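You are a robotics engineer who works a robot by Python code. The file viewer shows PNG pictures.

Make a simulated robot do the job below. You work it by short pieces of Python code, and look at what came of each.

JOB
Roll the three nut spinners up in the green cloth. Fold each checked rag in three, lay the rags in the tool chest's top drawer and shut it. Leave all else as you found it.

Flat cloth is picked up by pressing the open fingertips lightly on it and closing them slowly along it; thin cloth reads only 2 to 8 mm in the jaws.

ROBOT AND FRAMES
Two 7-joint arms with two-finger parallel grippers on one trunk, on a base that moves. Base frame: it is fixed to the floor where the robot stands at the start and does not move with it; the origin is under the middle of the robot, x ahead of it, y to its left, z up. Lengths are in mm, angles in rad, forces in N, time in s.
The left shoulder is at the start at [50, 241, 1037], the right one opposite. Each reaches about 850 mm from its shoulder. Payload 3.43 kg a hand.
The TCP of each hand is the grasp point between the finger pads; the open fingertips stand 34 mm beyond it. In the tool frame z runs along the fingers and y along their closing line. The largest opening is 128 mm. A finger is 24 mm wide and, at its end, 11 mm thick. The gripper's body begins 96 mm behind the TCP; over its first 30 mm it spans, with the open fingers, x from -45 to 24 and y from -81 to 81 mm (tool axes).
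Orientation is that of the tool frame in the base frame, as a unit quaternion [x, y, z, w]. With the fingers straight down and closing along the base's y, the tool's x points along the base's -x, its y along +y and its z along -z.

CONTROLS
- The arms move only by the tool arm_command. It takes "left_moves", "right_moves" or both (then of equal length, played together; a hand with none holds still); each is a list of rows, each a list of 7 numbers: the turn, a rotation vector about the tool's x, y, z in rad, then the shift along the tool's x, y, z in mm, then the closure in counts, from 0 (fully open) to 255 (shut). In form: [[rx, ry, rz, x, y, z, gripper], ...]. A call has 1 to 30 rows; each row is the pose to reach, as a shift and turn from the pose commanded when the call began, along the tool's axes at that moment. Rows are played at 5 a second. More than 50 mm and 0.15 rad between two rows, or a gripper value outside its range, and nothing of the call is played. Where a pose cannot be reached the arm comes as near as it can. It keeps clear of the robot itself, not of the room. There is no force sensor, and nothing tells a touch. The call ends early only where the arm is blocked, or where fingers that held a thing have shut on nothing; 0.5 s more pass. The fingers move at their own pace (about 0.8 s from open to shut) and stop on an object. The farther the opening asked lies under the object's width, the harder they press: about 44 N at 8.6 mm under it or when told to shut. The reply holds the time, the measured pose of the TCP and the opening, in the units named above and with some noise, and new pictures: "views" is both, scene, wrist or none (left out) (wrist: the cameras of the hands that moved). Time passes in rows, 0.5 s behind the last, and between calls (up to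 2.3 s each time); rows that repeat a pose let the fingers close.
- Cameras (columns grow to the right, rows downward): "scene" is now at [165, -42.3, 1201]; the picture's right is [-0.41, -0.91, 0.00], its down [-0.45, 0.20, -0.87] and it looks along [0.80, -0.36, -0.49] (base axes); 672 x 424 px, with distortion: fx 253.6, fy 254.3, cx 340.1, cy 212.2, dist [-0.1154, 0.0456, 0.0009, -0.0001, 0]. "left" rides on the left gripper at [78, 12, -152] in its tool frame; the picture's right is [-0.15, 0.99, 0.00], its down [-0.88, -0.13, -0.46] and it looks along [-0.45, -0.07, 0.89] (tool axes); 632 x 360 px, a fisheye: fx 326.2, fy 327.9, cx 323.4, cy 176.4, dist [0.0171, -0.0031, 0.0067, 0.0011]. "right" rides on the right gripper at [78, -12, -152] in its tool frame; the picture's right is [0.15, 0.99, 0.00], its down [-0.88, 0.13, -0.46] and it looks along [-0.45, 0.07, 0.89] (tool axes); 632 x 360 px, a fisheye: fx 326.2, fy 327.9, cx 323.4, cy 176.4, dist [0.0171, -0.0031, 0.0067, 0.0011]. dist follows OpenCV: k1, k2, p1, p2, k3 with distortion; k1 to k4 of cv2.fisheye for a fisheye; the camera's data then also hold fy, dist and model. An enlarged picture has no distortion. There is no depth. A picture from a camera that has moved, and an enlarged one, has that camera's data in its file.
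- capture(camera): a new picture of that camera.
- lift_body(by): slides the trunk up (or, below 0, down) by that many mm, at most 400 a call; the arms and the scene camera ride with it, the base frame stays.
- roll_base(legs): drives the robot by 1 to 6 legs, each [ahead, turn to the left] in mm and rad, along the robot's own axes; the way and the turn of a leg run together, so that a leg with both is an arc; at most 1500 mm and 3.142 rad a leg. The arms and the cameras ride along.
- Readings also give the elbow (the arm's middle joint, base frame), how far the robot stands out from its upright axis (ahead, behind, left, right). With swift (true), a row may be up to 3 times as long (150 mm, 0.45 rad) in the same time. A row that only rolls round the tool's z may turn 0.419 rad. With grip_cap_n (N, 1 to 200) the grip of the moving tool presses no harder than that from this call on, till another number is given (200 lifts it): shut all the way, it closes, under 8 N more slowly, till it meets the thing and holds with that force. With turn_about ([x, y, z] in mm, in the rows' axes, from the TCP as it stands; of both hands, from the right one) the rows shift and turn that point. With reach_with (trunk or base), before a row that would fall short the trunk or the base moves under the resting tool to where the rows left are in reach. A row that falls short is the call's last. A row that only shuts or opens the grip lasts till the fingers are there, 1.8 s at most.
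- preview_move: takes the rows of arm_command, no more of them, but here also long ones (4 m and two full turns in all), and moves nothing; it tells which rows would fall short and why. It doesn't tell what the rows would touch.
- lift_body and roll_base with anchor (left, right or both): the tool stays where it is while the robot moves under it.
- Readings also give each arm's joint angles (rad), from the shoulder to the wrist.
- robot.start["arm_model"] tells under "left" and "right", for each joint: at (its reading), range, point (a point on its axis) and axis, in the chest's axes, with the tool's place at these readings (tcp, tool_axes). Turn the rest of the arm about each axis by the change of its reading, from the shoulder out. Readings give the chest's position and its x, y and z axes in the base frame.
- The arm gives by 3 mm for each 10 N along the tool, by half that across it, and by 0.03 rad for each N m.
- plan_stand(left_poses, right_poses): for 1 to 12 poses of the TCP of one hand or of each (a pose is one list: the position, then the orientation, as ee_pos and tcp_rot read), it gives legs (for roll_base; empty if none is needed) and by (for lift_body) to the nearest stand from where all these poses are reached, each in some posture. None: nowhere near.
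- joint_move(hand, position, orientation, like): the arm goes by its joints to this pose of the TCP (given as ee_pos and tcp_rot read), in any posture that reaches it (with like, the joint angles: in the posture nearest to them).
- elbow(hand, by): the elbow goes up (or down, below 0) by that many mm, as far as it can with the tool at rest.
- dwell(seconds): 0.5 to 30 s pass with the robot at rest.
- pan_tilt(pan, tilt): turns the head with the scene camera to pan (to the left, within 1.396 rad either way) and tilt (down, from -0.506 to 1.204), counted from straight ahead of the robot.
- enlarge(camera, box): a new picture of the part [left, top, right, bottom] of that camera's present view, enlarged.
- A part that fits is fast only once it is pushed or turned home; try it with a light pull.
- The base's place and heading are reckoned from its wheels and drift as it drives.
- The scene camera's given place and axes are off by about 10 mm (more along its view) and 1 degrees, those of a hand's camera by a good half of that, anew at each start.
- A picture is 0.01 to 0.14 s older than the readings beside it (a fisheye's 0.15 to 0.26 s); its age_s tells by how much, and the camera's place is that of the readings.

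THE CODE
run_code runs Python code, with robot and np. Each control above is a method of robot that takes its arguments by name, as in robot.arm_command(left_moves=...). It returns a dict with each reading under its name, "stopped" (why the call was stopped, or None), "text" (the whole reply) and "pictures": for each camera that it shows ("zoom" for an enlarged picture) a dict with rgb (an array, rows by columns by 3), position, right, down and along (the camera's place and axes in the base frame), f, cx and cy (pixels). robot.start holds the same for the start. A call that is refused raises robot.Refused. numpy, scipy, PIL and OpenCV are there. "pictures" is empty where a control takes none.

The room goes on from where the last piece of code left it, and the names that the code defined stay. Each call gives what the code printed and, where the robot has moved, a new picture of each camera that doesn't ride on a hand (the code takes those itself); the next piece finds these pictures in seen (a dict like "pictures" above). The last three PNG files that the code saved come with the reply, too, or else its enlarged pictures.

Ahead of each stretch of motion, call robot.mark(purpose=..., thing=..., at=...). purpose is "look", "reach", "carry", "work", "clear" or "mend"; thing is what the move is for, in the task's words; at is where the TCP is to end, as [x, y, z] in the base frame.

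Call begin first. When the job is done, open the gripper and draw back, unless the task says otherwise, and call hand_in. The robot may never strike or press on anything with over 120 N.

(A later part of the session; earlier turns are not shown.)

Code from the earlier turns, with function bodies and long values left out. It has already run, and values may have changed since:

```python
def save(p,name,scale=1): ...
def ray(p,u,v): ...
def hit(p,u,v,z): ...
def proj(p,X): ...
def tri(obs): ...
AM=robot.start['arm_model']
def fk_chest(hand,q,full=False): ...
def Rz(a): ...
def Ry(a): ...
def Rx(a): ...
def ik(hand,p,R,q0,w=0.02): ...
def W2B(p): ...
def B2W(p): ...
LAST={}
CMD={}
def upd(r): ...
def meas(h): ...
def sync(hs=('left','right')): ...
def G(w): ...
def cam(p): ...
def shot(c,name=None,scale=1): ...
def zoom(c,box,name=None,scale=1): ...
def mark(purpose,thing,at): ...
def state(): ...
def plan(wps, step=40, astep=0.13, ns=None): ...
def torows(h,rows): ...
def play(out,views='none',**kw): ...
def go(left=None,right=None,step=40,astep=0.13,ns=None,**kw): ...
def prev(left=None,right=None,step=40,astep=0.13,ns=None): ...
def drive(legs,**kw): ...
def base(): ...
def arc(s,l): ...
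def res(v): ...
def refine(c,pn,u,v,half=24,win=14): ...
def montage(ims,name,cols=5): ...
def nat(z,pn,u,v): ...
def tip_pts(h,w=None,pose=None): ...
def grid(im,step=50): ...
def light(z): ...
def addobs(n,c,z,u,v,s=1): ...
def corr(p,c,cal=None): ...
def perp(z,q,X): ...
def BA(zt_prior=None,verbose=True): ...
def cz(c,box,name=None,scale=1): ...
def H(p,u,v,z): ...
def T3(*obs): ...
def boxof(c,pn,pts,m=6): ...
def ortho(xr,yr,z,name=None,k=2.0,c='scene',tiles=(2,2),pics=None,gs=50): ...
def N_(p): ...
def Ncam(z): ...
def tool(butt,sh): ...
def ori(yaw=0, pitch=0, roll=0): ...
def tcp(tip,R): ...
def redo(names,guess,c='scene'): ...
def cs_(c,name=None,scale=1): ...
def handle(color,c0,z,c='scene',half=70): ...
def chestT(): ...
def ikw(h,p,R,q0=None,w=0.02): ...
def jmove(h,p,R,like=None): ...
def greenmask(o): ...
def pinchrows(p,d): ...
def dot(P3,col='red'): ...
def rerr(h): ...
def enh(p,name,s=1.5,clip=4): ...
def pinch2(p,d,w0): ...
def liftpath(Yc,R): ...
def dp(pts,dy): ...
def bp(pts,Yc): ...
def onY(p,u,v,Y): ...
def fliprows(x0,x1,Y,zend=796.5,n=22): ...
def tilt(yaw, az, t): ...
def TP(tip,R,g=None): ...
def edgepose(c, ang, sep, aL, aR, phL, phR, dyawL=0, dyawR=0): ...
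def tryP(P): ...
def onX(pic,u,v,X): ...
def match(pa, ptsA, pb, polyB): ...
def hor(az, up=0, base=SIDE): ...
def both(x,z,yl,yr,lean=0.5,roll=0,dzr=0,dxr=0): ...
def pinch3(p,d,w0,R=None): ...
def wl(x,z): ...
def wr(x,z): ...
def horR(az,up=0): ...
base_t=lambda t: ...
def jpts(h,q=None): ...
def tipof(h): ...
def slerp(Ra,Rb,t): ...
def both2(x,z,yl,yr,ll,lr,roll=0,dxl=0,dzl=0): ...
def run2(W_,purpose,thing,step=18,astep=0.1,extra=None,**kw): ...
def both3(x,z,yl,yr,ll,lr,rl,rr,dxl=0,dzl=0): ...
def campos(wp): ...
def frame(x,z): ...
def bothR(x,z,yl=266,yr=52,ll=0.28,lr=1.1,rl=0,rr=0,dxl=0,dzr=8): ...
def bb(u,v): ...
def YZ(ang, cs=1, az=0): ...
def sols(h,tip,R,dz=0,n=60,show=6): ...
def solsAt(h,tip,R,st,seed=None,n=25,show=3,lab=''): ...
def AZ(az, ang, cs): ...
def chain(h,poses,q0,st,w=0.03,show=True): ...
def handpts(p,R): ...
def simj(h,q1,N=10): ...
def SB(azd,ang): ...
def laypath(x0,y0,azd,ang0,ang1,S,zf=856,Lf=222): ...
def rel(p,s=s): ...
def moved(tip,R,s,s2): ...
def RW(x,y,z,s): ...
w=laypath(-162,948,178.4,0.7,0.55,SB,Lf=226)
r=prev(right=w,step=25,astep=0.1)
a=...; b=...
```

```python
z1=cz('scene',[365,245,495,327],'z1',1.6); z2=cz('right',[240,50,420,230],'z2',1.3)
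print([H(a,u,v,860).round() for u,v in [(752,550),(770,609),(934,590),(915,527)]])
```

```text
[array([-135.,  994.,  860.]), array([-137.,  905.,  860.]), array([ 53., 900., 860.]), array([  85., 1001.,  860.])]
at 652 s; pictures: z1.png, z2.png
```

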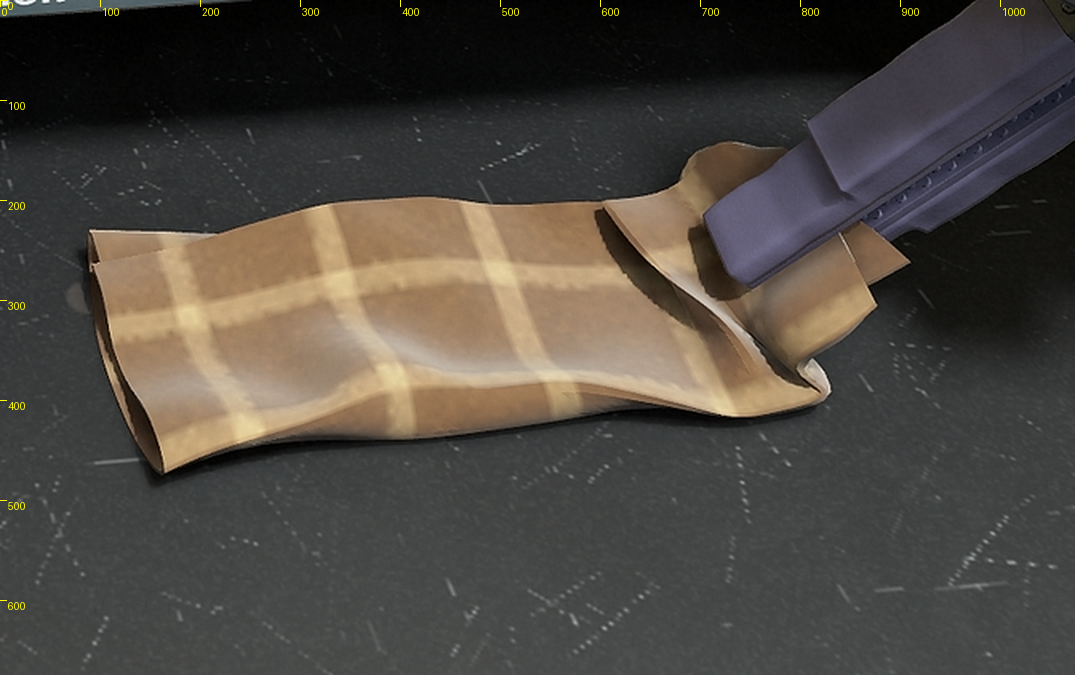

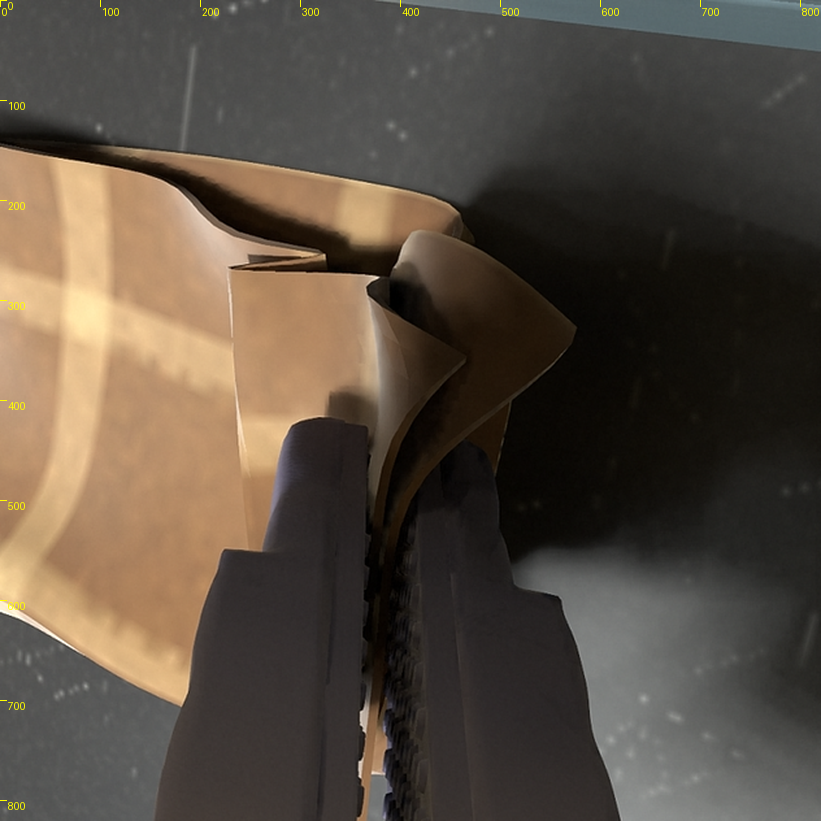

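```python
w=[TP((80,941,884),SB(178.4,.62)),TP((118,940,874),SB(178.4,.72))]
r=prev(right=w,step=15,astep=0.1)
if 'every row' in r['text']:
    go(right=w,step=15,astep=0.1)
    print(state()); print(tipof('right'))
    z1=cz('scene',[370,240,520,335],'z1',1.6); b=cs_('right','b',1.5)
```

```text
6 rows: every row is in reach
NOTE ["right joints allow a turn about the tool's z of: [3.316, -2.793]"]
left [-376.26  767.01 1036.6 ] cmd-d [-0.34  0.37  0.  ] rot err 0.000 w 55.9 q [0.079, 1.08, -0.131, 2.372, -1.203, 0.656, 0.857] elb [-785.  473.  992.]
right [139.   933.71 899.7 ] cmd-d [-0.91  0.23  0.53] rot err 0.005 w 4.9 q [1.388, 1.121, -1.501, 1.016, -0.846, 1.351, -0.145] elb [ 240.  594. 1112.]
robot [-272.74  391.54] hd 1.575 chest [-271.99  392.03 1138.2 ] t 653.2 stopped None
None
[118. 940. 874.]
at 653 s; pictures: scene, z1.png, b.png
```

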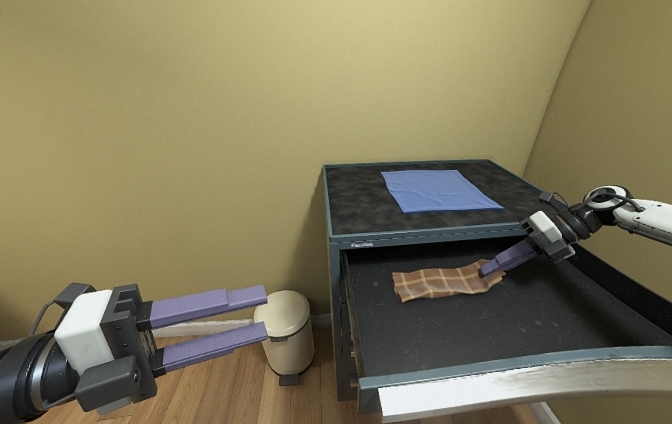

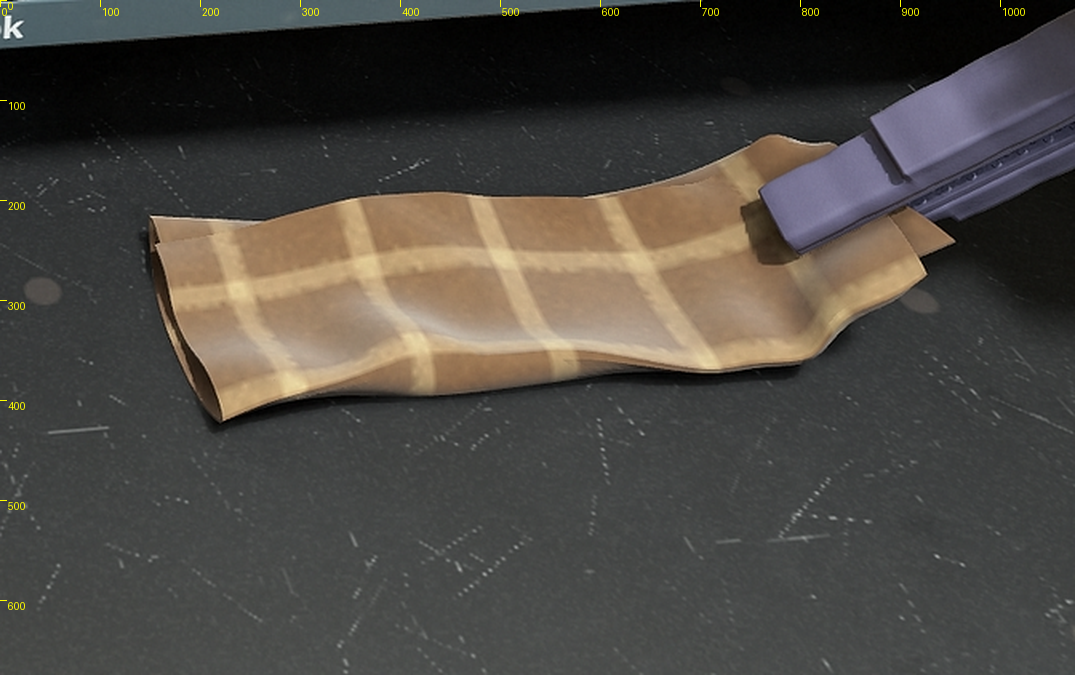

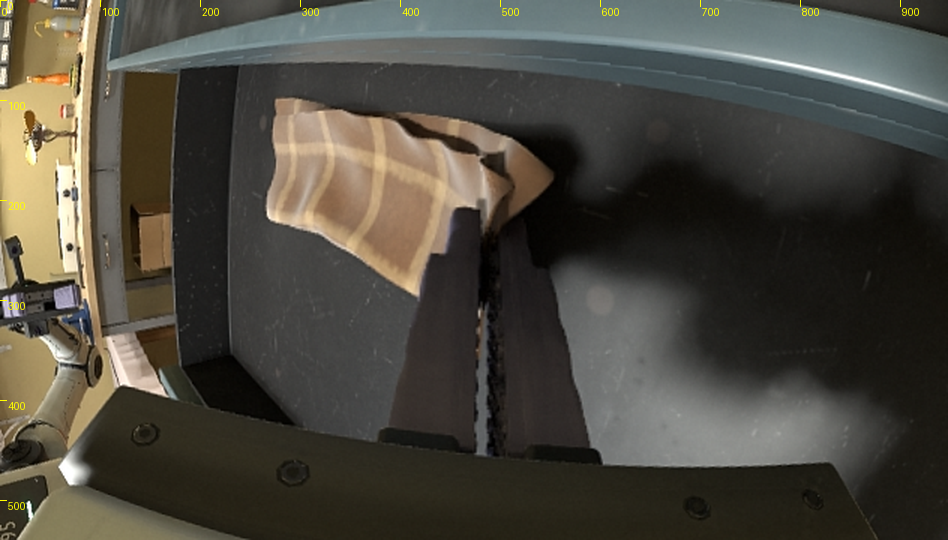

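```python
R=SB(178.4,.72)
w1=[TP((119,940,877),R,G(22))]
w2=[TP((140,939,880),R,G(22)),TP((170,938,892),R,G(22)),TP((190,925,950),SB(170,.72),G(22))]
r=prev(right=w1+w2,step=15,astep=0.1)
if 'every row' in r['text']:
    mark('clear','brown checked rag',w2[-1][0])
    go(right=w1,step=15)
    go(right=w2,step=15,astep=0.1)
    print(state()); print(tipof('right'))
    z1=cz('scene',[370,240,520,335],'z1',1.6); b=cs_('right','b',1.5)
```

```text
11 rows: every row is in reach
NOTE ["right joints allow a turn about the tool's z of: [3.316, -2.793]"]
NOTE ["right joints allow a turn about the tool's z of: [3.142, -2.967]"]
left [-375.96  767.05 1036.7 ] cmd-d [-0.04  0.4   0.1 ] rot err 0.000 w 55.9 q [0.079, 1.08, -0.131, 2.372, -1.203, 0.656, 0.857] elb [-785.  473.  992.]
right [210.63 915.97 975.9 ] cmd-d [-0.09  0.62  0.73] rot err 0.007 w 21.7 q [1.527, 1.227, -1.449, 0.955, -0.904, 1.506, -0.042] elb [ 255.  566. 1135.]
robot [-272.74  391.54] hd 1.575 chest [-271.8   392.15 1138.2 ] t 656.7 stopped None
None
[190. 925. 950.]
at 657 s; pictures: scene, z1.png, b.png
```

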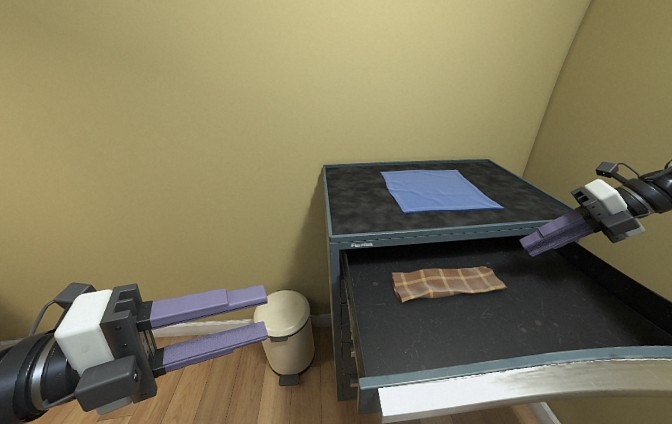

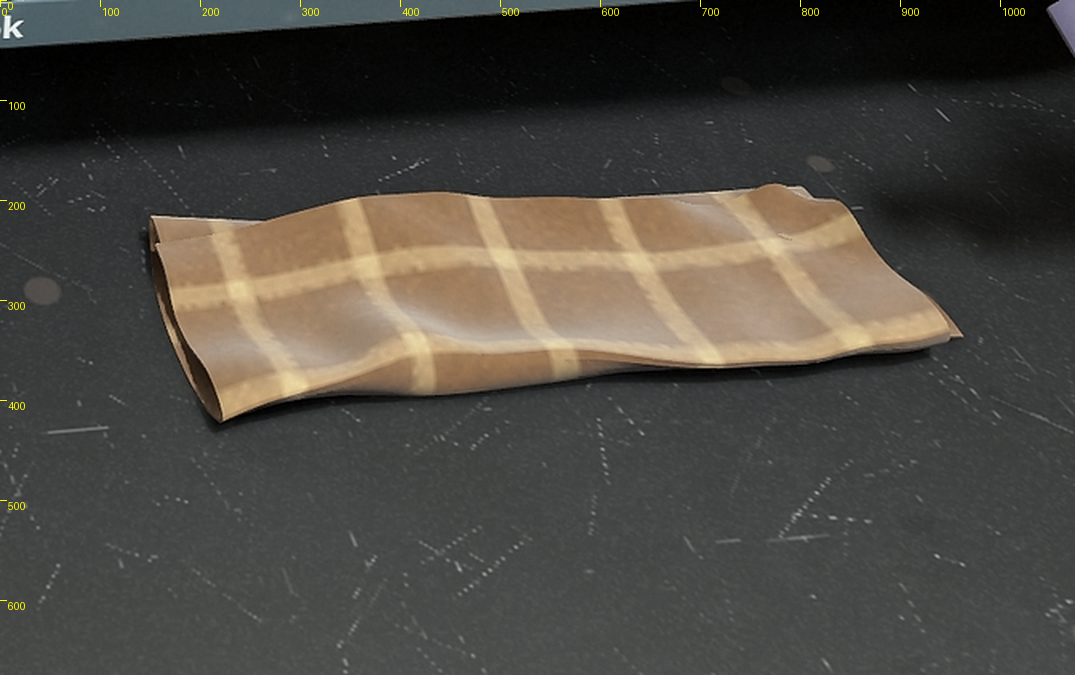

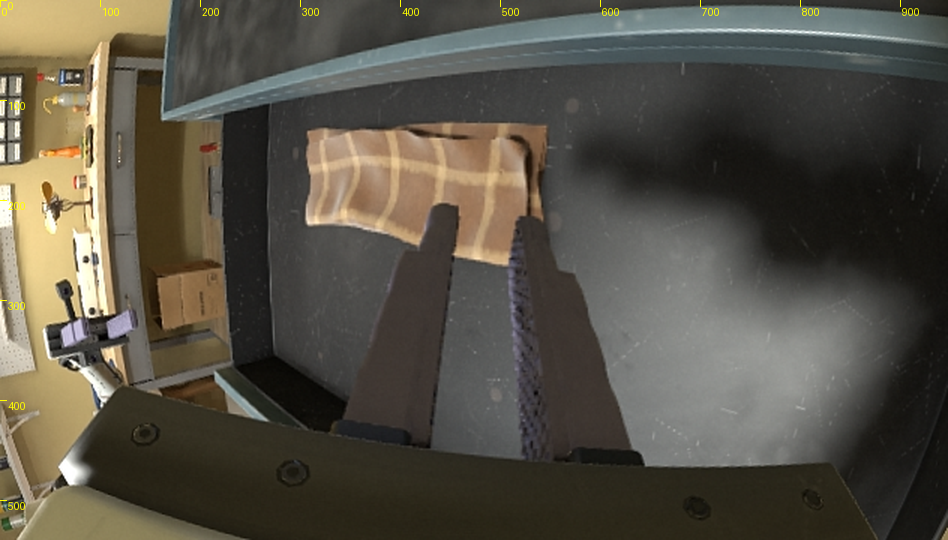

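```python
print([H(z1,u,v,859).round() for u,v in [(150,217),(222,421),(520,385),(961,336),(805,187)]])
print([H(b,u,v,859).round() for u,v in [(307,130),(307,223),(548,125),(510,265)]])
print(LAST.keys())
print({k:v for k,v in LAST.items() if 'stand' in k or 'trunk' in k})
```

```text
[array([-93., 998., 859.]), array([-98., 905., 859.]), array([  4., 906., 859.]), array([162., 905., 859.]), array([156., 979., 859.])]
[array([-106.,  992.,  859.]), array([-107.,  903.,  859.]), array([161., 981., 859.]), array([137., 896., 859.])]
dict_keys(['stopped', 'time', 'left_ee_pos', 'left_tcp_rot', 'left_gripper_width', 'left_joint angles', 'left_elbow', 'right_ee_pos', 'right_tcp_rot', 'right_gripper_width', 'right_joint angles', 'right_elbow', 'trunk travel left (down, up)', 'robot x, y, heading', 'stands out', 'chest position', 'chest axes', 'head pan, tilt', "left joints allow a turn about the tool's z of", "right joints allow a turn about the tool's z of", 'stopped in row 5 (left hand)', 'stopped in row 10 (left hand)', 'stopped in row 4 (left hand)', 'stopped in row 5 (right hand)', 'left hand out of reach, approached as far as the arm can'])
{'trunk travel left (down, up)': [-308.0, 93.0], 'stands out': [570.0, 280.0, 590.0, 680.0]}
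at 657 s; pictures: none, as the robot has not moved
```

```python
print(jpts('left').round()); print(jpts('right').round())
print(np.array(AM['left']['range']))
def SL(azd,ang): return AZ(np.radians(azd),ang,1)
def tips(l): return [(p+34*R[:,2],R) for p,R,g in l]
def seq(xe,azc,xfree,yrow,ye=310):
    e=np.array([np.cos(np.radians(azc)),np.sin(np.radians(azc)),0])
    c=np.array([xe,ye,790.])
    return [(c-60*e+[0,0,60],SL(azc,np.pi/2)),(c-25*e+[0,0,-17],SL(azc,np.pi/2)),(c,SL(azc,np.pi/2)),
      (c+[0,-40,90],SL(azc,1.3)),(c+[0,-130,200],SL(azc,1.0)),(c+[0,-170,290],SL(azc+10,0.8)),((xe,450,1170),SL(-35,.75)),((xfree-30,680,1180),SL(-10,.75))]+tips(laypath(xfree,yrow,-1.6,0.75,0.62,SL,Lf=226))
def evalst(st,S,q0,show=False):
    x,y,hd,z=st; C=Rz(hd); c=np.array([x,y,z]); q=np.array(q0,float); lo,hi=np.array(AM['left']['range']).T
    em=0; mm=9; out=[]
    for tip,R in S:
        for ww in (.03,.006): q,e1,e2=ik('left',C.T@(tcp(tip,R)-c),C.T@R,q,ww)
        P=fk_chest('left',q,True)[2]; el=C@P[3]+c; wr=C@P[5]+c
        m=np.min(np.minimum(q-lo,hi-q)); em=max(em,e1+200*e2); mm=min(mm,m); out.append((q.copy(),el,wr))
        if show: print('  ',np.round(tip),'e %.1f %.3f'%(e1,e2),q.round(2),'elb',el.round(),'wr',wr.round())
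    return em,mm,out
q0=LAST['left_joint angles']
evalst((-300,190,0.35,1100),seq(217,-70,360,805),q0,True);
```

```text
[[-449.  442. 1138.]
 [-513.  442. 1138.]
 [-595.  445. 1094.]
 [-785.  472.  992.]
 [-732.  551. 1015.]
 [-594.  688. 1078.]
 [-543.  706. 1068.]
 [-376.  767. 1036.]]
[[ -95.  443. 1138.]
 [ -31.  443. 1138.]
 [  57.  474. 1137.]
 [ 254.  566. 1135.]
 [ 299.  653. 1140.]
 [ 354.  850. 1151.]
 [ 321.  865. 1110.]
 [ 210.  916.  976.]]
[[-1.15  2.97]
 [-0.4   2.57]
 [-2.57  2.57]
 [ 0.03  2.51]
 [-2.86  2.86]
 [-2.01  2.01]
 [-3.    3.  ]]
   [196. 366. 850.] e 0.0 0.000 [ 0.6   0.3  -0.43  1.11 -1.1   1.34  0.02] elb [-193.  575.  863.] wr [104. 620. 850.]
   [208. 333. 773.] e 0.0 0.000 [ 0.62  0.16 -0.46  0.79 -1.12  1.37 -0.24] elb [-167.  539.  861.] wr [116. 587. 773.]
   [217. 310. 790.] e 0.0 0.000 [ 0.62  0.14 -0.48  0.87 -1.14  1.31 -0.18] elb [-166.  532.  859.] wr [125. 564. 790.]
   [217. 270. 880.] e 0.0 0.000 [ 0.71  0.24 -0.61  1.39 -1.46  1.15  0.48] elb [-160.  564.  880.] wr [128. 514. 952.]
   [217. 180. 990.] e 0.0 0.000 [ 1.1   0.06 -0.78  1.48 -1.75  1.3   1.1 ] elb [-71. 535. 973.] wr [ 139.  393. 1136.]
   [ 217.  140. 1080.] e 0.0 0.000 [ 1.46 -0.13 -0.82  1.35 -1.85  1.48  1.5 ] elb [ -30.  487. 1080.] wr [ 120.  308. 1268.]
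   [ 217  450 1170] e 0.0 0.000 [ 1.6   0.37 -0.61  1.37 -1.76  1.78  1.53] elb [ -96.  630. 1126.] wr [  66.  556. 1368.]
   [ 330  680 1180] e 5.3 0.031 [ 1.99  0.2  -0.82  0.13 -1.94  1.42  1.02] elb [ -94.  572. 1238.] wr [ 140.  706. 1371.]
   [ 360.  805. 1098.] e 24.7 0.131 [ 1.82  0.31 -0.85  0.13 -1.93  1.14  0.98] elb [ -94.  609. 1187.] wr [ 140.  778. 1271.]
   [ 338.  806. 1077.] e 15.9 0.087 [ 1.81  0.34 -0.88  0.13 -1.9   1.2   0.96] elb [ -97.  614. 1183.] wr [ 135.  789. 1263.]
   [ 298.  807. 1042.] e 0.4 0.002 [ 1.78  0.38 -0.88  0.13 -1.89  1.29  0.91] elb [-103.  625. 1175.] wr [ 122.  811. 1247.]
   [248. 808. 994.] e 17.5 0.101 [ 1.77  0.4  -0.83  0.03 -1.91  1.38  0.78] elb [-107.  632. 1169.] wr [ 104.  841. 1216.]
   [200. 809. 937.] e 33.3 0.195 [ 1.68  0.47 -0.73  0.03 -1.96  1.44  0.69] elb [-117.  650. 1146.] wr [  83.  873. 1168.]
   [160. 811. 882.] e 44.3 0.260 [ 1.58  0.52 -0.6   0.03 -2.03  1.47  0.6 ] elb [-128.  664. 1119.] wr [  60.  898. 1113.]
   [146. 811. 869.] e 46.6 0.274 [ 1.56  0.54 -0.48  0.03 -2.15  1.49  0.58] elb [-133.  668. 1114.] wr [  54.  904. 1102.]
at 657 s; pictures: none, as the robot has not moved
```

```python
def boxd(p,lo,hi): return np.linalg.norm(np.maximum(0,np.maximum(np.array(lo)-p,p-np.array(hi))))
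def clear(el,wr):
    d=9e9
    for t in np.linspace(0,1,5):
        p=el+(wr-el)*t
        d=min(d,boxd(p,(-232,675,835),(420,1020,931)),boxd(p,(10,-320,750),(600,310,779)))
    return d
def seq(xe,azc,xfree,yrow,ye=310,a0=1.0,a1=0.65):
    e=np.array([np.cos(np.radians(azc)),np.sin(np.radians(azc)),0])
    c=np.array([xe,ye,790.])
    return [(c-50*e+[0,0,60],SL(azc,np.pi/2)),(c-25*e+[0,0,-17],SL(azc,np.pi/2)),(c,SL(azc,np.pi/2)),
      (c+[0,-40,90],SL(azc,1.3)),(c+[0,-120,200],SL(azc,1.0)),(c+[0,-150,290],SL(azc+10,0.9)),((xe,450,1170),SL(-35,.95)),((min(xfree-30,250),680,1180),SL(-10,a0))]+tips(laypath(xfree,yrow,-1.6,a0,a1,SL,Lf=226))
import itertools,time
t0=time.time(); res=[]
for x,y,hd,z in itertools.product((-320,-275),(150,210),(-0.15,0.05,0.25),(1080,1150)):
    st=(x,y,hd,z)
    e1,m1,o1=evalst(st,seq(124,-72,355,805),[0.6,0.3,-0.43,1.11,-1.1,1.34,0.02])
    e2,m2,o2=evalst(st,seq(217,-72,80,805,a0=.75,a1=.6),[0.6,0.3,-0.43,1.11,-1.1,1.34,0.02])
    print(st,'e %.0f %.0f m %.2f %.2f clr %.0f %.0f'%(e1,e2,m1,m2,min(clear(o[1],o[2]) for o in o1),min(clear(o[1],o[2]) for o in o2)))
print(time.time()-t0)
```

```text
(-320, 150, -0.15, 1080) e 0 0 m 0.00 0.00 clr 15 61
(-320, 150, -0.15, 1150) e 0 0 m 0.00 0.00 clr 49 61
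(-320, 150, 0.05, 1080) e 0 0 m 0.06 0.00 clr 27 61
(-320, 150, 0.05, 1150) e 0 0 m 0.06 0.00 clr 53 61
(-320, 150, 0.25, 1080) e 83 0 m 0.00 0.01 clr 61 61
(-320, 150, 0.25, 1150) e 81 11 m 0.00 0.10 clr 61 61
(-320, 210, -0.15, 1080) e 0 33 m 0.00 0.00 clr 0 61
(-320, 210, -0.15, 1150) e 0 0 m 0.00 0.00 clr 16 61
(-320, 210, 0.05, 1080) e 0 0 m 0.00 0.00 clr 16 61
(-320, 210, 0.05, 1150) e 0 0 m 0.00 0.00 clr 24 61
(-320, 210, 0.25, 1080) e 0 0 m 0.17 0.00 clr 57 61
(-320, 210, 0.25, 1150) e 0 0 m 0.15 0.04 clr 61 61
(-275, 150, -0.15, 1080) e 0 34 m 0.00 0.00 clr 11 61
(-275, 150, -0.15, 1150) e 0 0 m 0.00 0.00 clr 44 61
(-275, 150, 0.05, 1080) e 0 0 m 0.00 0.00 clr 18 61
(-275, 150, 0.05, 1150) e 0 0 m 0.00 0.00 clr 47 61
(-275, 150, 0.25, 1080) e 0 0 m 0.14 0.00 clr 61 61
(-275, 150, 0.25, 1150) e 0 0 m 0.13 0.00 clr 61 61
(-275, 210, -0.15, 1080) e 0 62 m 0.00 0.00 clr 0 61
(-275, 210, -0.15, 1150) e 0 0 m 0.00 0.00 clr 20 61
(-275, 210, 0.05, 1080) e 0 0 m 0.00 0.00 clr 0 54
(-275, 210, 0.05, 1150) e 0 0 m 0.00 0.00 clr 3 61
(-275, 210, 0.25, 1080) e 0 0 m 0.04 0.00 clr 35 61
(-275, 210, 0.25, 1150) e 0 0 m 0.00 0.00 clr 40 61
17.59168314933777
at 657 s; pictures: none, as the robot has not moved
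```

```python
for st in [(-285,180,0.27,1130)]:
    for S in (seq(124,-72,355,805),seq(217,-72,80,805,a0=.75,a1=.6),seq(217,-72,355,805),seq(124,-72,80,805,a0=.75,a1=.6)):
        e,m,o=evalst(st,S,[0.6,0.3,-0.43,1.11,-1.1,1.34,0.02],True); print(e,m,[round(clear(k[1],k[2])) for k in o])
```

```text
[109. 358. 850.] e 0.0 0.000 [ 0.19  0.51 -0.27  1.52 -1.03  1.31  0.  ] elb [-274.  587.  866.] wr [ 25. 614. 850.]
   [116. 334. 773.] e 0.0 0.000 [ 0.21  0.39 -0.34  1.26 -1.08  1.35 -0.21] elb [-255.  556.  852.] wr [ 33. 591. 773.]
   [124. 310. 790.] e 0.0 0.000 [ 0.21  0.38 -0.36  1.34 -1.1   1.29 -0.14] elb [-254.  550.  849.] wr [ 41. 567. 790.]
   [124. 270. 880.] e 0.0 0.000 [ 0.31  0.48 -0.43  1.85 -1.47  1.14  0.52] elb [-238.  584.  870.] wr [ 44. 517. 952.]
   [124. 190. 990.] e 0.0 0.000 [ 0.79  0.28 -0.62  2.03 -1.83  1.42  1.28] elb [-104.  557.  929.] wr [  54.  406. 1136.]
   [ 124.  160. 1080.] e 0.0 0.000 [ 1.12  0.1  -0.66  2.03 -1.94  1.62  1.74] elb [ -31.  520. 1008.] wr [  25.  347. 1248.]
   [ 124  450 1170] e 0.0 0.000 [ 1.15  0.59 -0.1   2.06 -1.68  1.88  1.76] elb [-112.  656. 1043.] wr [ -56.  576. 1327.]
   [ 250  680 1180] e 0.0 0.000 [ 1.25  0.73 -0.2   1.46 -2.02  1.62  1.42] elb [-136.  683. 1075.] wr [  26.  719. 1326.]
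   [ 355.  805. 1098.] e 0.0 0.000 [ 1.43  0.59 -0.31  0.69 -2.16  1.23  1.01] elb [ -93.  656. 1112.] wr [ 128.  811. 1244.]
   [ 333.  806. 1077.] e 0.0 0.000 [ 1.36  0.63 -0.31  0.8  -2.15  1.29  1.07] elb [-107.  665. 1094.] wr [ 115.  812. 1236.]
   [ 293.  807. 1042.] e 0.0 0.000 [ 1.19  0.73 -0.28  1.02 -2.11  1.36  1.14] elb [-138.  681. 1060.] wr [  84.  813. 1213.]
   [243. 808. 994.] e 0.0 0.000 [ 0.96  0.84 -0.2   1.23 -2.04  1.39  1.19] elb [-186.  695. 1025.] wr [  45.  814. 1177.]
   [195. 809. 937.] e 0.0 0.000 [ 0.7   0.92 -0.09  1.38 -1.98  1.36  1.2 ] elb [-236.  700.  998.] wr [   8.  815. 1131.]
   [155. 811. 882.] e 0.0 0.000 [ 0.46  0.97  0.01  1.46 -1.95  1.31  1.19] elb [-276.  697.  981.] wr [ -20.  815. 1087.]
   [141. 811. 869.] e 0.0 0.000 [ 0.45  0.98 -0.01  1.46 -1.96  1.35  1.2 ] elb [-281.  699.  984.] wr [ -22.  816. 1084.]
4.191339615087434e-05 0.12349414096965017 [61, 102, 116, 91, 118, 173, 113, 144, 182, 164, 129, 94, 67, 67, 72]
   [202. 358. 850.] e 0.0 0.000 [ 0.51  0.37 -0.38  1.12 -1.07  1.38 -0.06] elb [-177.  570.  884.] wr [118. 614. 850.]
   [209. 334. 773.] e 0.0 0.000 [ 0.56  0.24 -0.41  0.77 -1.09  1.43 -0.32] elb [-149.  536.  883.] wr [126. 591. 773.]
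   [217. 310. 790.] e 0.0 0.000 [ 0.54  0.22 -0.43  0.87 -1.11  1.36 -0.24] elb [-151.  531.  879.] wr [134. 567. 790.]
   [217. 270. 880.] e 0.0 0.000 [ 0.59  0.35 -0.54  1.46 -1.42  1.17  0.41] elb [-155.  566.  895.] wr [137. 517. 952.]
   [217. 190. 990.] e 0.0 0.000 [ 0.97  0.21 -0.7   1.63 -1.74  1.33  1.07] elb [-63. 545. 971.] wr [ 147.  406. 1136.]
   [ 217.  160. 1080.] e 0.0 0.000 [ 1.23  0.09 -0.74  1.66 -1.89  1.46  1.5 ] elb [ -18.  518. 1041.] wr [ 118.  347. 1248.]
   [ 217  450 1170] e 0.0 0.000 [ 1.27  0.59 -0.37  1.76 -1.77  1.66  1.59] elb [ -99.  654. 1070.] wr [  37.  576. 1327.]
   [  50  680 1180] e 0.0 0.000 [ 1.21  1.11 -0.06  1.78 -1.59  2.01  1.64] elb [-244.  730. 1099.] wr [-131.  712. 1378.]
   [  80.  805. 1098.] e 0.0 0.000 [ 0.84  1.17  0.08  1.56 -1.78  1.76  1.34] elb [-278.  729. 1065.] wr [-104.  810. 1296.]
   [  58.  806. 1077.] e 0.0 0.000 [ 0.66  1.16  0.26  1.62 -1.78  1.79  1.33] elb [-293.  725. 1048.] wr [-121.  811. 1279.]
   [  18.  807. 1042.] e 0.0 0.000 [ 0.42  1.06  0.56  1.72 -1.84  1.9   1.26] elb [-304.  711. 1007.] wr [-156.  812. 1249.]
   [-32. 808. 994.] e 0.0 0.000 [ 0.21  0.92  0.84  1.82 -1.91  2.    1.15] elb [-321.  685.  960.] wr [-201.  813. 1205.]
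   [-80. 809. 937.] e 0.0 0.000 [ 0.01  0.78  1.03  1.88 -1.94  2.01  1.  ] elb [-351.  652.  923.] wr [-243.  814. 1152.]
   [-120.  811.  882.] e 0.0 0.000 [-0.12  0.66  1.14  1.88 -1.99  1.98  0.83] elb [-375.  617.  897.] wr [-278.  815. 1101.]
   [-134.  811.  869.] e 0.0 0.000 [-0.16  0.64  1.17  1.88 -2.    1.98  0.8 ] elb [-383.  610.  894.] wr [-286.  815. 1092.]
1.7815397520965823e-05 0.0009919447118238445 [61, 104, 117, 109, 136, 192, 141, 169, 142, 132, 104, 93, 104, 116, 120]
   [202. 358. 850.] e 0.0 0.000 [ 0.51  0.37 -0.38  1.12 -1.07  1.38 -0.06] elb [-177.  570.  884.] wr [118. 614. 850.]
   [209. 334. 773.] e 0.0 0.000 [ 0.56  0.24 -0.41  0.77 -1.09  1.43 -0.32] elb [-149.  536.  883.] wr [126. 591. 773.]
   [217. 310. 790.] e 0.0 0.000 [ 0.54  0.22 -0.43  0.87 -1.11  1.36 -0.24] elb [-151.  531.  879.] wr [134. 567. 790.]
   [217. 270. 880.] e 0.0 0.000 [ 0.59  0.35 -0.54  1.46 -1.42  1.17  0.41] elb [-155.  566.  895.] wr [137. 517. 952.]
   [217. 190. 990.] e 0.0 0.000 [ 0.97  0.21 -0.7   1.63 -1.74  1.33  1.07] elb [-63. 545. 971.] wr [ 147.  406. 1136.]
   [ 217.  160. 1080.] e 0.0 0.000 [ 1.23  0.09 -0.74  1.66 -1.89  1.46  1.5 ] elb [ -18.  518. 1041.] wr [ 118.  347. 1248.]
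   [ 217  450 1170] e 0.0 0.000 [ 1.27  0.59 -0.37  1.76 -1.77  1.66  1.59] elb [ -99.  654. 1070.] wr [  37.  576. 1327.]
   [ 250  680 1180] e 0.0 0.000 [ 1.28  0.81 -0.31  1.46 -1.93  1.55  1.45] elb [-152.  695. 1085.] wr [  26.  719. 1326.]
   [ 355.  805. 1098.] e 0.0 0.000 [ 1.45  0.62 -0.42  0.69 -2.06  1.2   1.03] elb [ -99.  661. 1116.] wr [ 128.  811. 1244.]
   [ 333.  806. 1077.] e 0.0 0.000 [ 1.37  0.67 -0.42  0.8  -2.06  1.26  1.09] elb [-114.  672. 1099.] wr [ 115.  812. 1236.]
   [ 293.  807. 1042.] e 0.0 0.000 [ 1.21  0.78 -0.39  1.02 -2.02  1.31  1.17] elb [-148.  689. 1068.] wr [  84.  813. 1213.]
   [243. 808. 994.] e 0.0 0.000 [ 0.99  0.91 -0.33  1.23 -1.94  1.32  1.22] elb [-199.  704. 1038.] wr [  45.  814. 1177.]
   [195. 809. 937.] e 0.0 0.000 [ 0.73  1.03 -0.25  1.38 -1.87  1.26  1.24] elb [-252.  712. 1020.] wr [   8.  815. 1131.]
   [155. 811. 882.] e 0.0 0.000 [ 0.49  1.1  -0.17  1.46 -1.82  1.18  1.23] elb [-293.  713. 1012.] wr [ -20.  815. 1087.]
   [141. 811. 869.] e 0.0 0.000 [ 0.47  1.12 -0.18  1.46 -1.82  1.21  1.24] elb [-297.  714. 1015.] wr [ -22.  816. 1084.]
4.317856963890707e-05 0.3481271603589804 [61, 104, 117, 109, 136, 192, 141, 154, 185, 169, 137, 107, 91, 100, 101]
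   [109. 358. 850.] e 0.0 0.000 [ 0.19  0.51 -0.27  1.52 -1.03  1.31  0.  ] elb [-274.  587.  866.] wr [ 25. 614. 850.]
   [116. 334. 773.] e 0.0 0.000 [ 0.21  0.39 -0.34  1.26 -1.08  1.35 -0.21] elb [-255.  556.  852.] wr [ 33. 591. 773.]
   [124. 310. 790.] e 0.0 0.000 [ 0.21  0.38 -0.36  1.34 -1.1   1.29 -0.14] elb [-254.  550.  849.] wr [ 41. 567. 790.]
   [124. 270. 880.] e 0.0 0.000 [ 0.31  0.48 -0.43  1.85 -1.47  1.14  0.52] elb [-238.  584.  870.] wr [ 44. 517. 952.]
   [124. 190. 990.] e 0.0 0.000 [ 0.79  0.28 -0.62  2.03 -1.83  1.42  1.28] elb [-104.  557.  929.] wr [  54.  406. 1136.]
   [ 124.  160. 1080.] e 0.0 0.000 [ 1.12  0.1  -0.66  2.03 -1.94  1.62  1.74] elb [ -31.  520. 1008.] wr [  25.  347. 1248.]
   [ 124  450 1170] e 0.0 0.000 [ 1.15  0.59 -0.1   2.06 -1.68  1.88  1.76] elb [-112.  656. 1043.] wr [ -56.  576. 1327.]
   [  50  680 1180] e 0.0 0.000 [ 1.21  1.11 -0.06  1.78 -1.59  2.01  1.64] elb [-243.  729. 1099.] wr [-131.  712. 1378.]
   [  80.  805. 1098.] e 0.0 0.000 [ 0.84  1.17  0.08  1.56 -1.78  1.76  1.34] elb [-278.  729. 1064.] wr [-104.  810. 1296.]
   [  58.  806. 1077.] e 0.0 0.000 [ 0.66  1.16  0.26  1.62 -1.78  1.79  1.33] elb [-293.  725. 1047.] wr [-121.  811. 1279.]
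   [  18.  807. 1042.] e 0.0 0.000 [ 0.42  1.06  0.56  1.72 -1.85  1.9   1.26] elb [-304.  711. 1007.] wr [-156.  812. 1249.]
   [-32. 808. 994.] e 0.0 0.000 [ 0.22  0.92  0.84  1.82 -1.91  2.    1.15] elb [-320.  685.  960.] wr [-201.  813. 1205.]
   [-80. 809. 937.] e 0.0 0.000 [ 0.01  0.78  1.03  1.88 -1.94  2.01  1.  ] elb [-351.  652.  923.] wr [-243.  814. 1152.]
   [-120.  811.  882.] e 0.0 0.000 [-0.12  0.66  1.14  1.88 -1.99  1.98  0.83] elb [-375.  617.  897.] wr [-278.  815. 1101.]
   [-134.  811.  869.] e 0.0 0.000 [-0.16  0.64  1.17  1.88 -2.    1.98  0.8 ] elb [-383.  610.  894.] wr [-286.  815. 1092.]
8.597814710632287e-06 0.00012464157026093048 [61, 102, 116, 91, 118, 173, 113, 169, 141, 131, 104, 93, 104, 116, 120]
at 657 s; pictures: none, as the robot has not moved
```

```python
w=[TP((170,870,1010),SB(160,.72)),TP((70,715,1050),SB(135,.7))]
r=prev(right=w,step=40,astep=0.13)
chain('right',tips(w),LAST['right_joint angles'],(-272.7,391.5,1.575,1138))
s=np.array([-272.74,391.54,1.575]); 
for l in [(-260,-0.5),(65,-0.8)]: s=arc(s,l); print(s)
```

```text
8 rows: every row is in reach
   [ 170.  870. 1010.] e 0.0 0.000 [ 1.61  1.53 -1.38  1.45 -0.97  1.4   0.36] elb [ 277.  476. 1143.]
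   [  70.  715. 1050.] e 0.0 0.000 [ 1.69  2.11 -1.13  2.42 -1.09  1.26  1.24] elb [ 245.  301. 1129.]
[-335.35  141.97    1.07]
[-285.95  181.52    0.27]
at 657 s; pictures: scene
```

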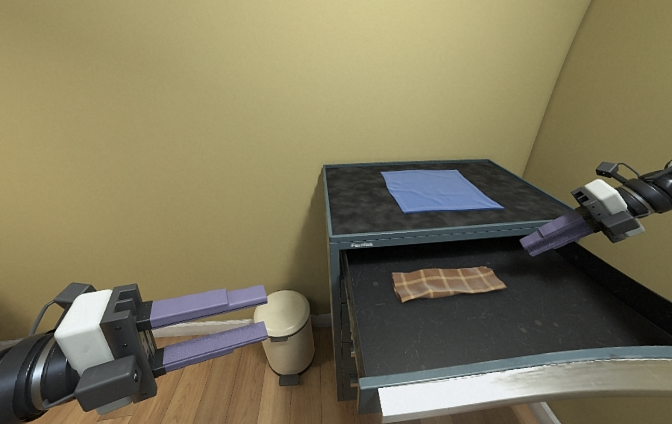

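```python
w=[TP((175,880,1005),SB(160,.72)),TP((95,770,1050),SB(138,.7))]
r=prev(right=w,step=40,astep=0.13)
if 'every row' in r['text']:
    mark('clear','brown checked rag',w[-1][0])
    go(right=w,step=40,astep=0.13)
    print(state())
    mark('reach','white checked rag',(120,340,790))
    drive([(-260,-0.5),(65,-0.8)])
    r=robot.pan_tilt(pan=0.12,tilt=0.85); upd(r); sync()
    print(state())
    a=cs_('scene','a',2); b=cs_('left','b',1.5)
```

```text
6 rows: every row is in reach
NOTE ["right joints allow a turn about the tool's z of: [1.92, -4.189]"]
left [-376.08  767.23 1036.6 ] cmd-d [-0.16  0.59  0.  ] rot err 0.000 w 55.9 q [0.082, 1.08, -0.131, 2.372, -1.201, 0.656, 0.859] elb [-785.  473.  991.]
right [ 107.48  751.45 1076.2 ] cmd-d [0.4  0.27 0.59] rot err 0.008 w 21.7 q [1.773, 1.908, -1.274, 2.225, -1.182, 1.288, 1.178] elb [ 268.  360. 1126.]
robot [-272.74  391.54] hd 1.575 chest [-271.81  392.25 1137.4 ] t 658.4 stopped None
None
[] None
left [  45.03  388.18 1036.5 ] cmd-d [0. 0. 0.] rot err 0.000 w 55.9 q [0.082, 1.082, -0.131, 2.372, -1.203, 0.654, 0.859] elb [-351.  701.  992.]
right [ 163.82  -80.51 1075.9 ] cmd-d [0. 0. 0.] rot err 0.000 w 21.7 q [1.768, 1.904, -1.274, 2.218, -1.176, 1.29, 1.169] elb [-168. -344. 1127.]
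robot [-284.83  185.97] hd 0.281 chest [-286.6   184.68 1137.4 ] t 663.7 stopped None
None
at 664 s; pictures: scene, a.png, b.png
```

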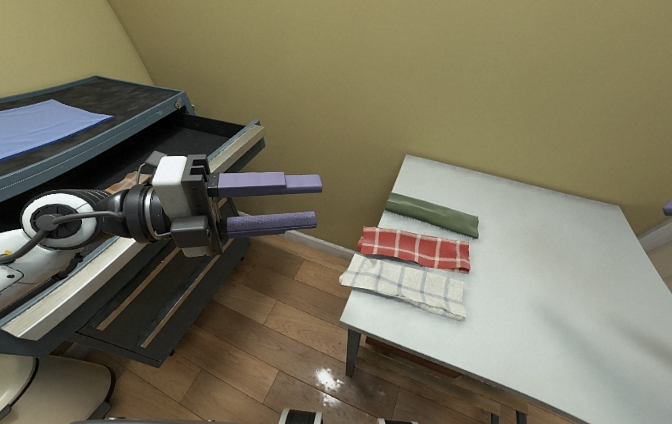

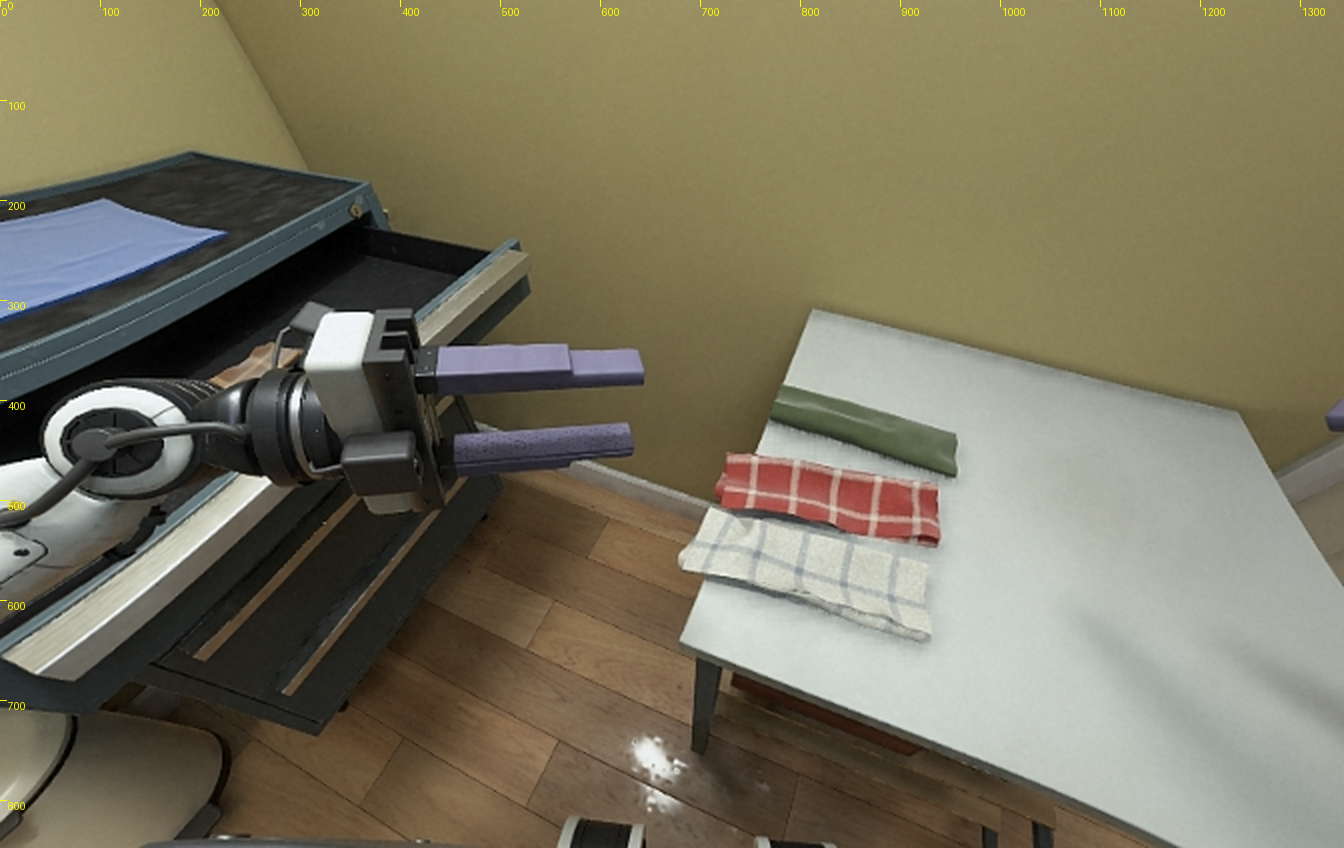

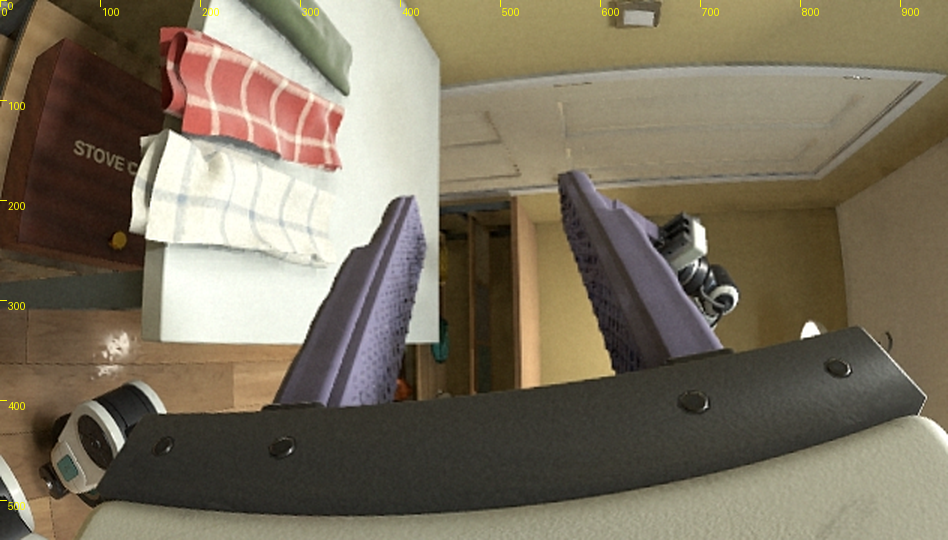

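```python
z1=cz('scene',[325,205,485,335],'z1',1.8); z2=cz('left',[70,0,250,190],'z2',1.4)
print('table FL',H(a,681,641,779),T3((a,681,641),(b,160,341)),'BL',H(a,814,310,779),'BR',H(a,1240,412,779))
print('drawer front top R',H(a,517,240,931),'rail R',H(a,527,254,928),'rail L',H(a,40,672,928),H(a,4,657,928))
print('chest FR',H(a,369,183,969))
```

```text
table FL [ 11.09 308.75 779.  ] (array([  9.84, 309.09, 779.27]), [1.2, 1.2]) BL [598.83 296.03 779.  ] BR [ 593.25 -339.88  779.  ]
drawer front top R [390.79 706.95 931.  ] rail R [365.68 673.9  928.  ] rail L [-211.85  677.31  928.  ] [-212.47  708.77  928.  ]
chest FR [ 418.61 1003.26  969.  ]
at 664 s; pictures: z1.png, z2.png
```

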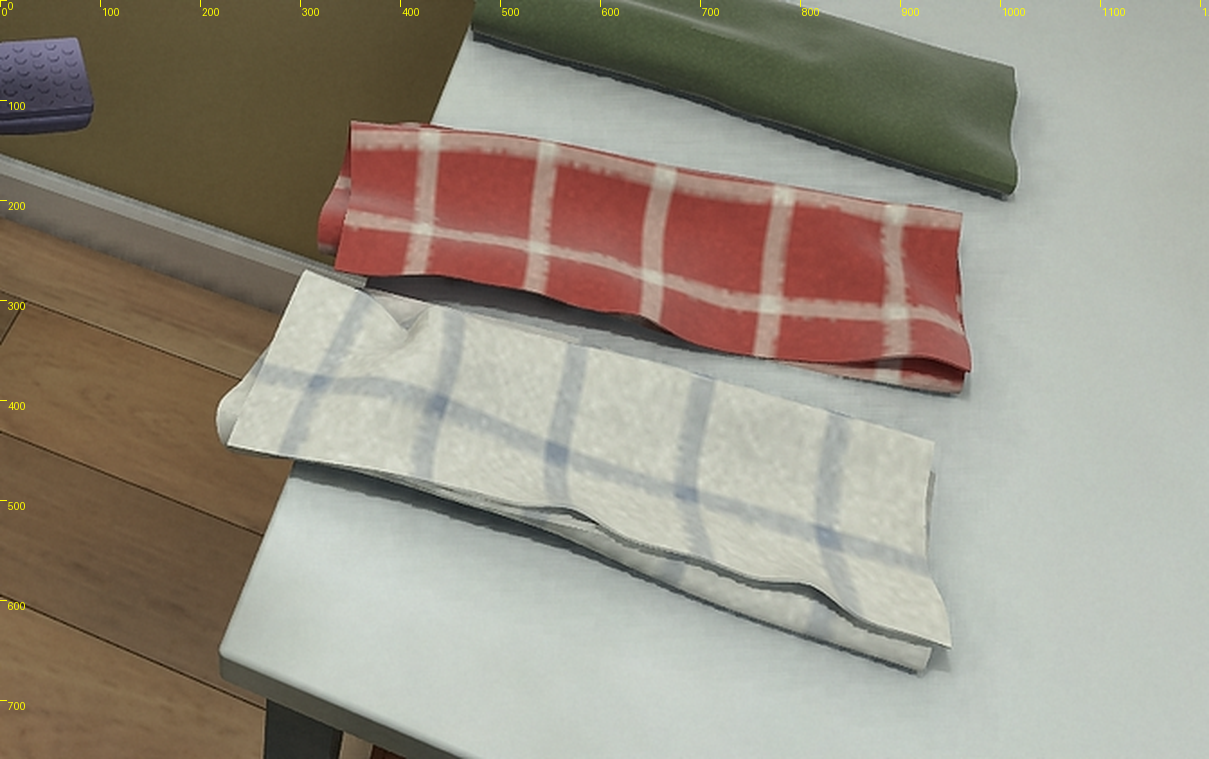

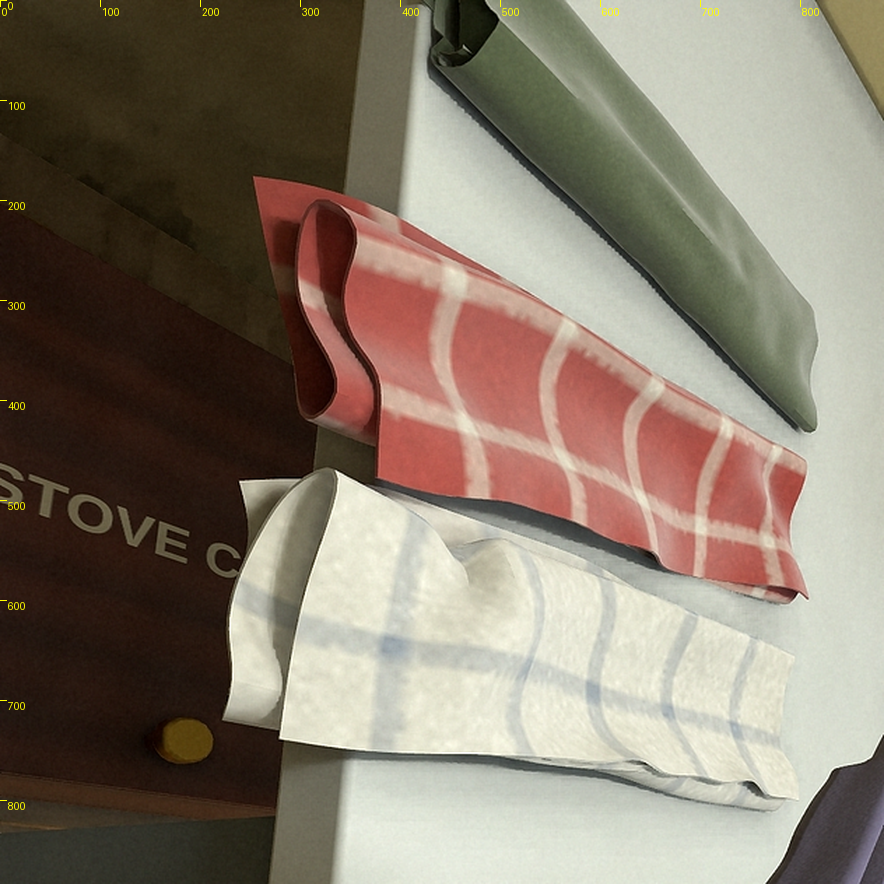

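```python
for n,o1,o2 in [('w top near',(228,447),(280,738)),('w top far',(304,271),(333,469)),('w low fold',(218,420),(224,718)),('r top near',(335,270),(376,481)),('r top far',(352,122),(345,207)),('r low fold',(319,245),(305,415)),('w other end near',(951,647),(798,798)),('w other far',(934,441),(794,655)),('r other near',(970,371),(808,598)),('r other far',(962,212),(806,461))]:
    print(n,T3((z1,*o1),(z2,*o2)))
print('table edge',H(z2,333,880,779),H(z2,345,760,779),H(z2,405,190,779),H(z2,423,10,779))
print('slab bottom',onY(z2,272,880,308),onY(z2,347,170,303))
for X in (160,170,180): print('w bottom corner',onX(z2,241,481,X))
for X in (260,275,290): print('r bottom corner',onX(z2,254,177,X))
print(tipof('left'),CMD['left'][1].round(2))
```

```text
w top near (array([ 77.59, 332.92, 787.22]), [0.4, 0.4])
w top far (array([155.29, 330.4 , 794.83]), [0.6, 0.6])
w low fold (array([ 84.79, 341.97, 782.35]), [4.0, 4.0])
r top near (array([157.58, 318.71, 797.01]), [1.6, 1.6])
r top far (array([232.5 , 335.23, 797.81]), [0.9, 0.9])
r low fold (array([174.28, 330.6 , 784.38]), [2.1, 2.1])
w other end near (array([ 92.26,  84.85, 797.99]), [1.0, 1.0])
w other far (array([164.76,  94.2 , 800.11]), [1.5, 1.5])
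r other near (array([198.31,  83.35, 801.2 ]), [1.7, 1.7])
r other far (array([271.58,  89.1 , 802.49]), [2.5, 2.5])
table edge [ 39.97 308.52 779.  ] [ 75.8  307.69 779.  ] [266.14 302.29 779.  ] [333.89 300.69 779.  ]
slab bottom [ 40.76 308.   755.53] [277.7  303.   755.14]
w bottom corner [160.   323.27 750.8 ]
w bottom corner [170.   307.38 728.08]
w bottom corner [180.   291.49 705.36]
r bottom corner [260.   324.6  746.41]
r bottom corner [275.   310.75 726.21]
r bottom corner [290.   296.89 706.02]
[  64.66  361.08 1030.48] [[ 0.81  0.11  0.58]
 [ 0.59 -0.14 -0.8 ]
 [-0.    0.98 -0.18]]
at 664 s; pictures: none, as the robot has not moved
```

```python
def stnow():
    c,C=chestT(); return (c[0],c[1],np.arctan2(C[1,0],C[0,0]),c[2])
def simw(w,step=30,astep=0.1,h='left',every=1):
    rows=plan({h:w},step,astep,None)[h]
    e,m,o=evalst(stnow(),tips(rows),LAST[h+'_joint angles'])
    for (t,R),(q,el,wr) in list(zip(tips(rows),o))[::every]: print(t.round(),q.round(2),'elb',el.round(),'wr',wr.round(),'clr %.0f'%clear(el,wr))
    print('err %.1f margin %.2f'%(e,m))
HP=np.pi/2
w=[TP((88,345,930),SL(-56,1.52),G(63)),TP((100,358,835),SL(-62,HP),G(63)),TP((106,360,773),SL(-76,HP),G(63))]
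simw(w); r=prev(left=w,step=30,astep=0.1)
```

```text
[  71.  354. 1005.] [ 0.05  0.99 -0.19  2.32 -1.22  0.66  0.74] elb [-351.  686.  966.] wr [ -83.  572. 1044.] clr 78
[ 78. 349. 979.] [ 0.01  0.91 -0.23  2.26 -1.21  0.68  0.61] elb [-352.  668.  943.] wr [ -76.  569. 1010.] clr 67
[ 83. 346. 954.] [-0.02  0.82 -0.25  2.18 -1.18  0.71  0.46] elb [-354.  649.  922.] wr [-69. 568. 977.] clr 69
[ 88. 345. 930.] [-0.05  0.74 -0.25  2.09 -1.14  0.76  0.32] elb [-355.  629.  904.] wr [-63. 569. 944.] clr 76
[ 91. 346. 905.] [-0.04  0.68 -0.26  1.99 -1.1   0.84  0.21] elb [-350.  616.  893.] wr [-54. 574. 916.] clr 80
[ 94. 350. 881.] [-0.03  0.63 -0.27  1.88 -1.06  0.92  0.11] elb [-344.  605.  884.] wr [-45. 582. 888.] clr 82
[ 97. 355. 857.] [-0.01  0.59 -0.28  1.77 -1.03  1.    0.01] elb [-336.  596.  877.] wr [-36. 590. 861.] clr 82
[100. 358. 835.] [ 0.02  0.55 -0.29  1.65 -1.    1.08 -0.07] elb [-325.  588.  871.] wr [-27. 596. 835.] clr 79
[102. 359. 813.] [ 0.11  0.52 -0.33  1.49 -0.99  1.2  -0.14] elb [-300.  586.  869.] wr [ -5. 607. 813.] clr 72
[104. 360. 793.] [ 0.21  0.48 -0.37  1.31 -0.99  1.33 -0.2 ] elb [-272.  582.  869.] wr [ 17. 615. 793.] clr 72
[106. 360. 773.] [ 0.31  0.43 -0.42  1.12 -1.    1.45 -0.28] elb [-240.  577.  872.] wr [ 41. 622. 773.] clr 74
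err 0.0 margin 0.19
11 rows: every row is in reach
at 664 s; pictures: scene
```

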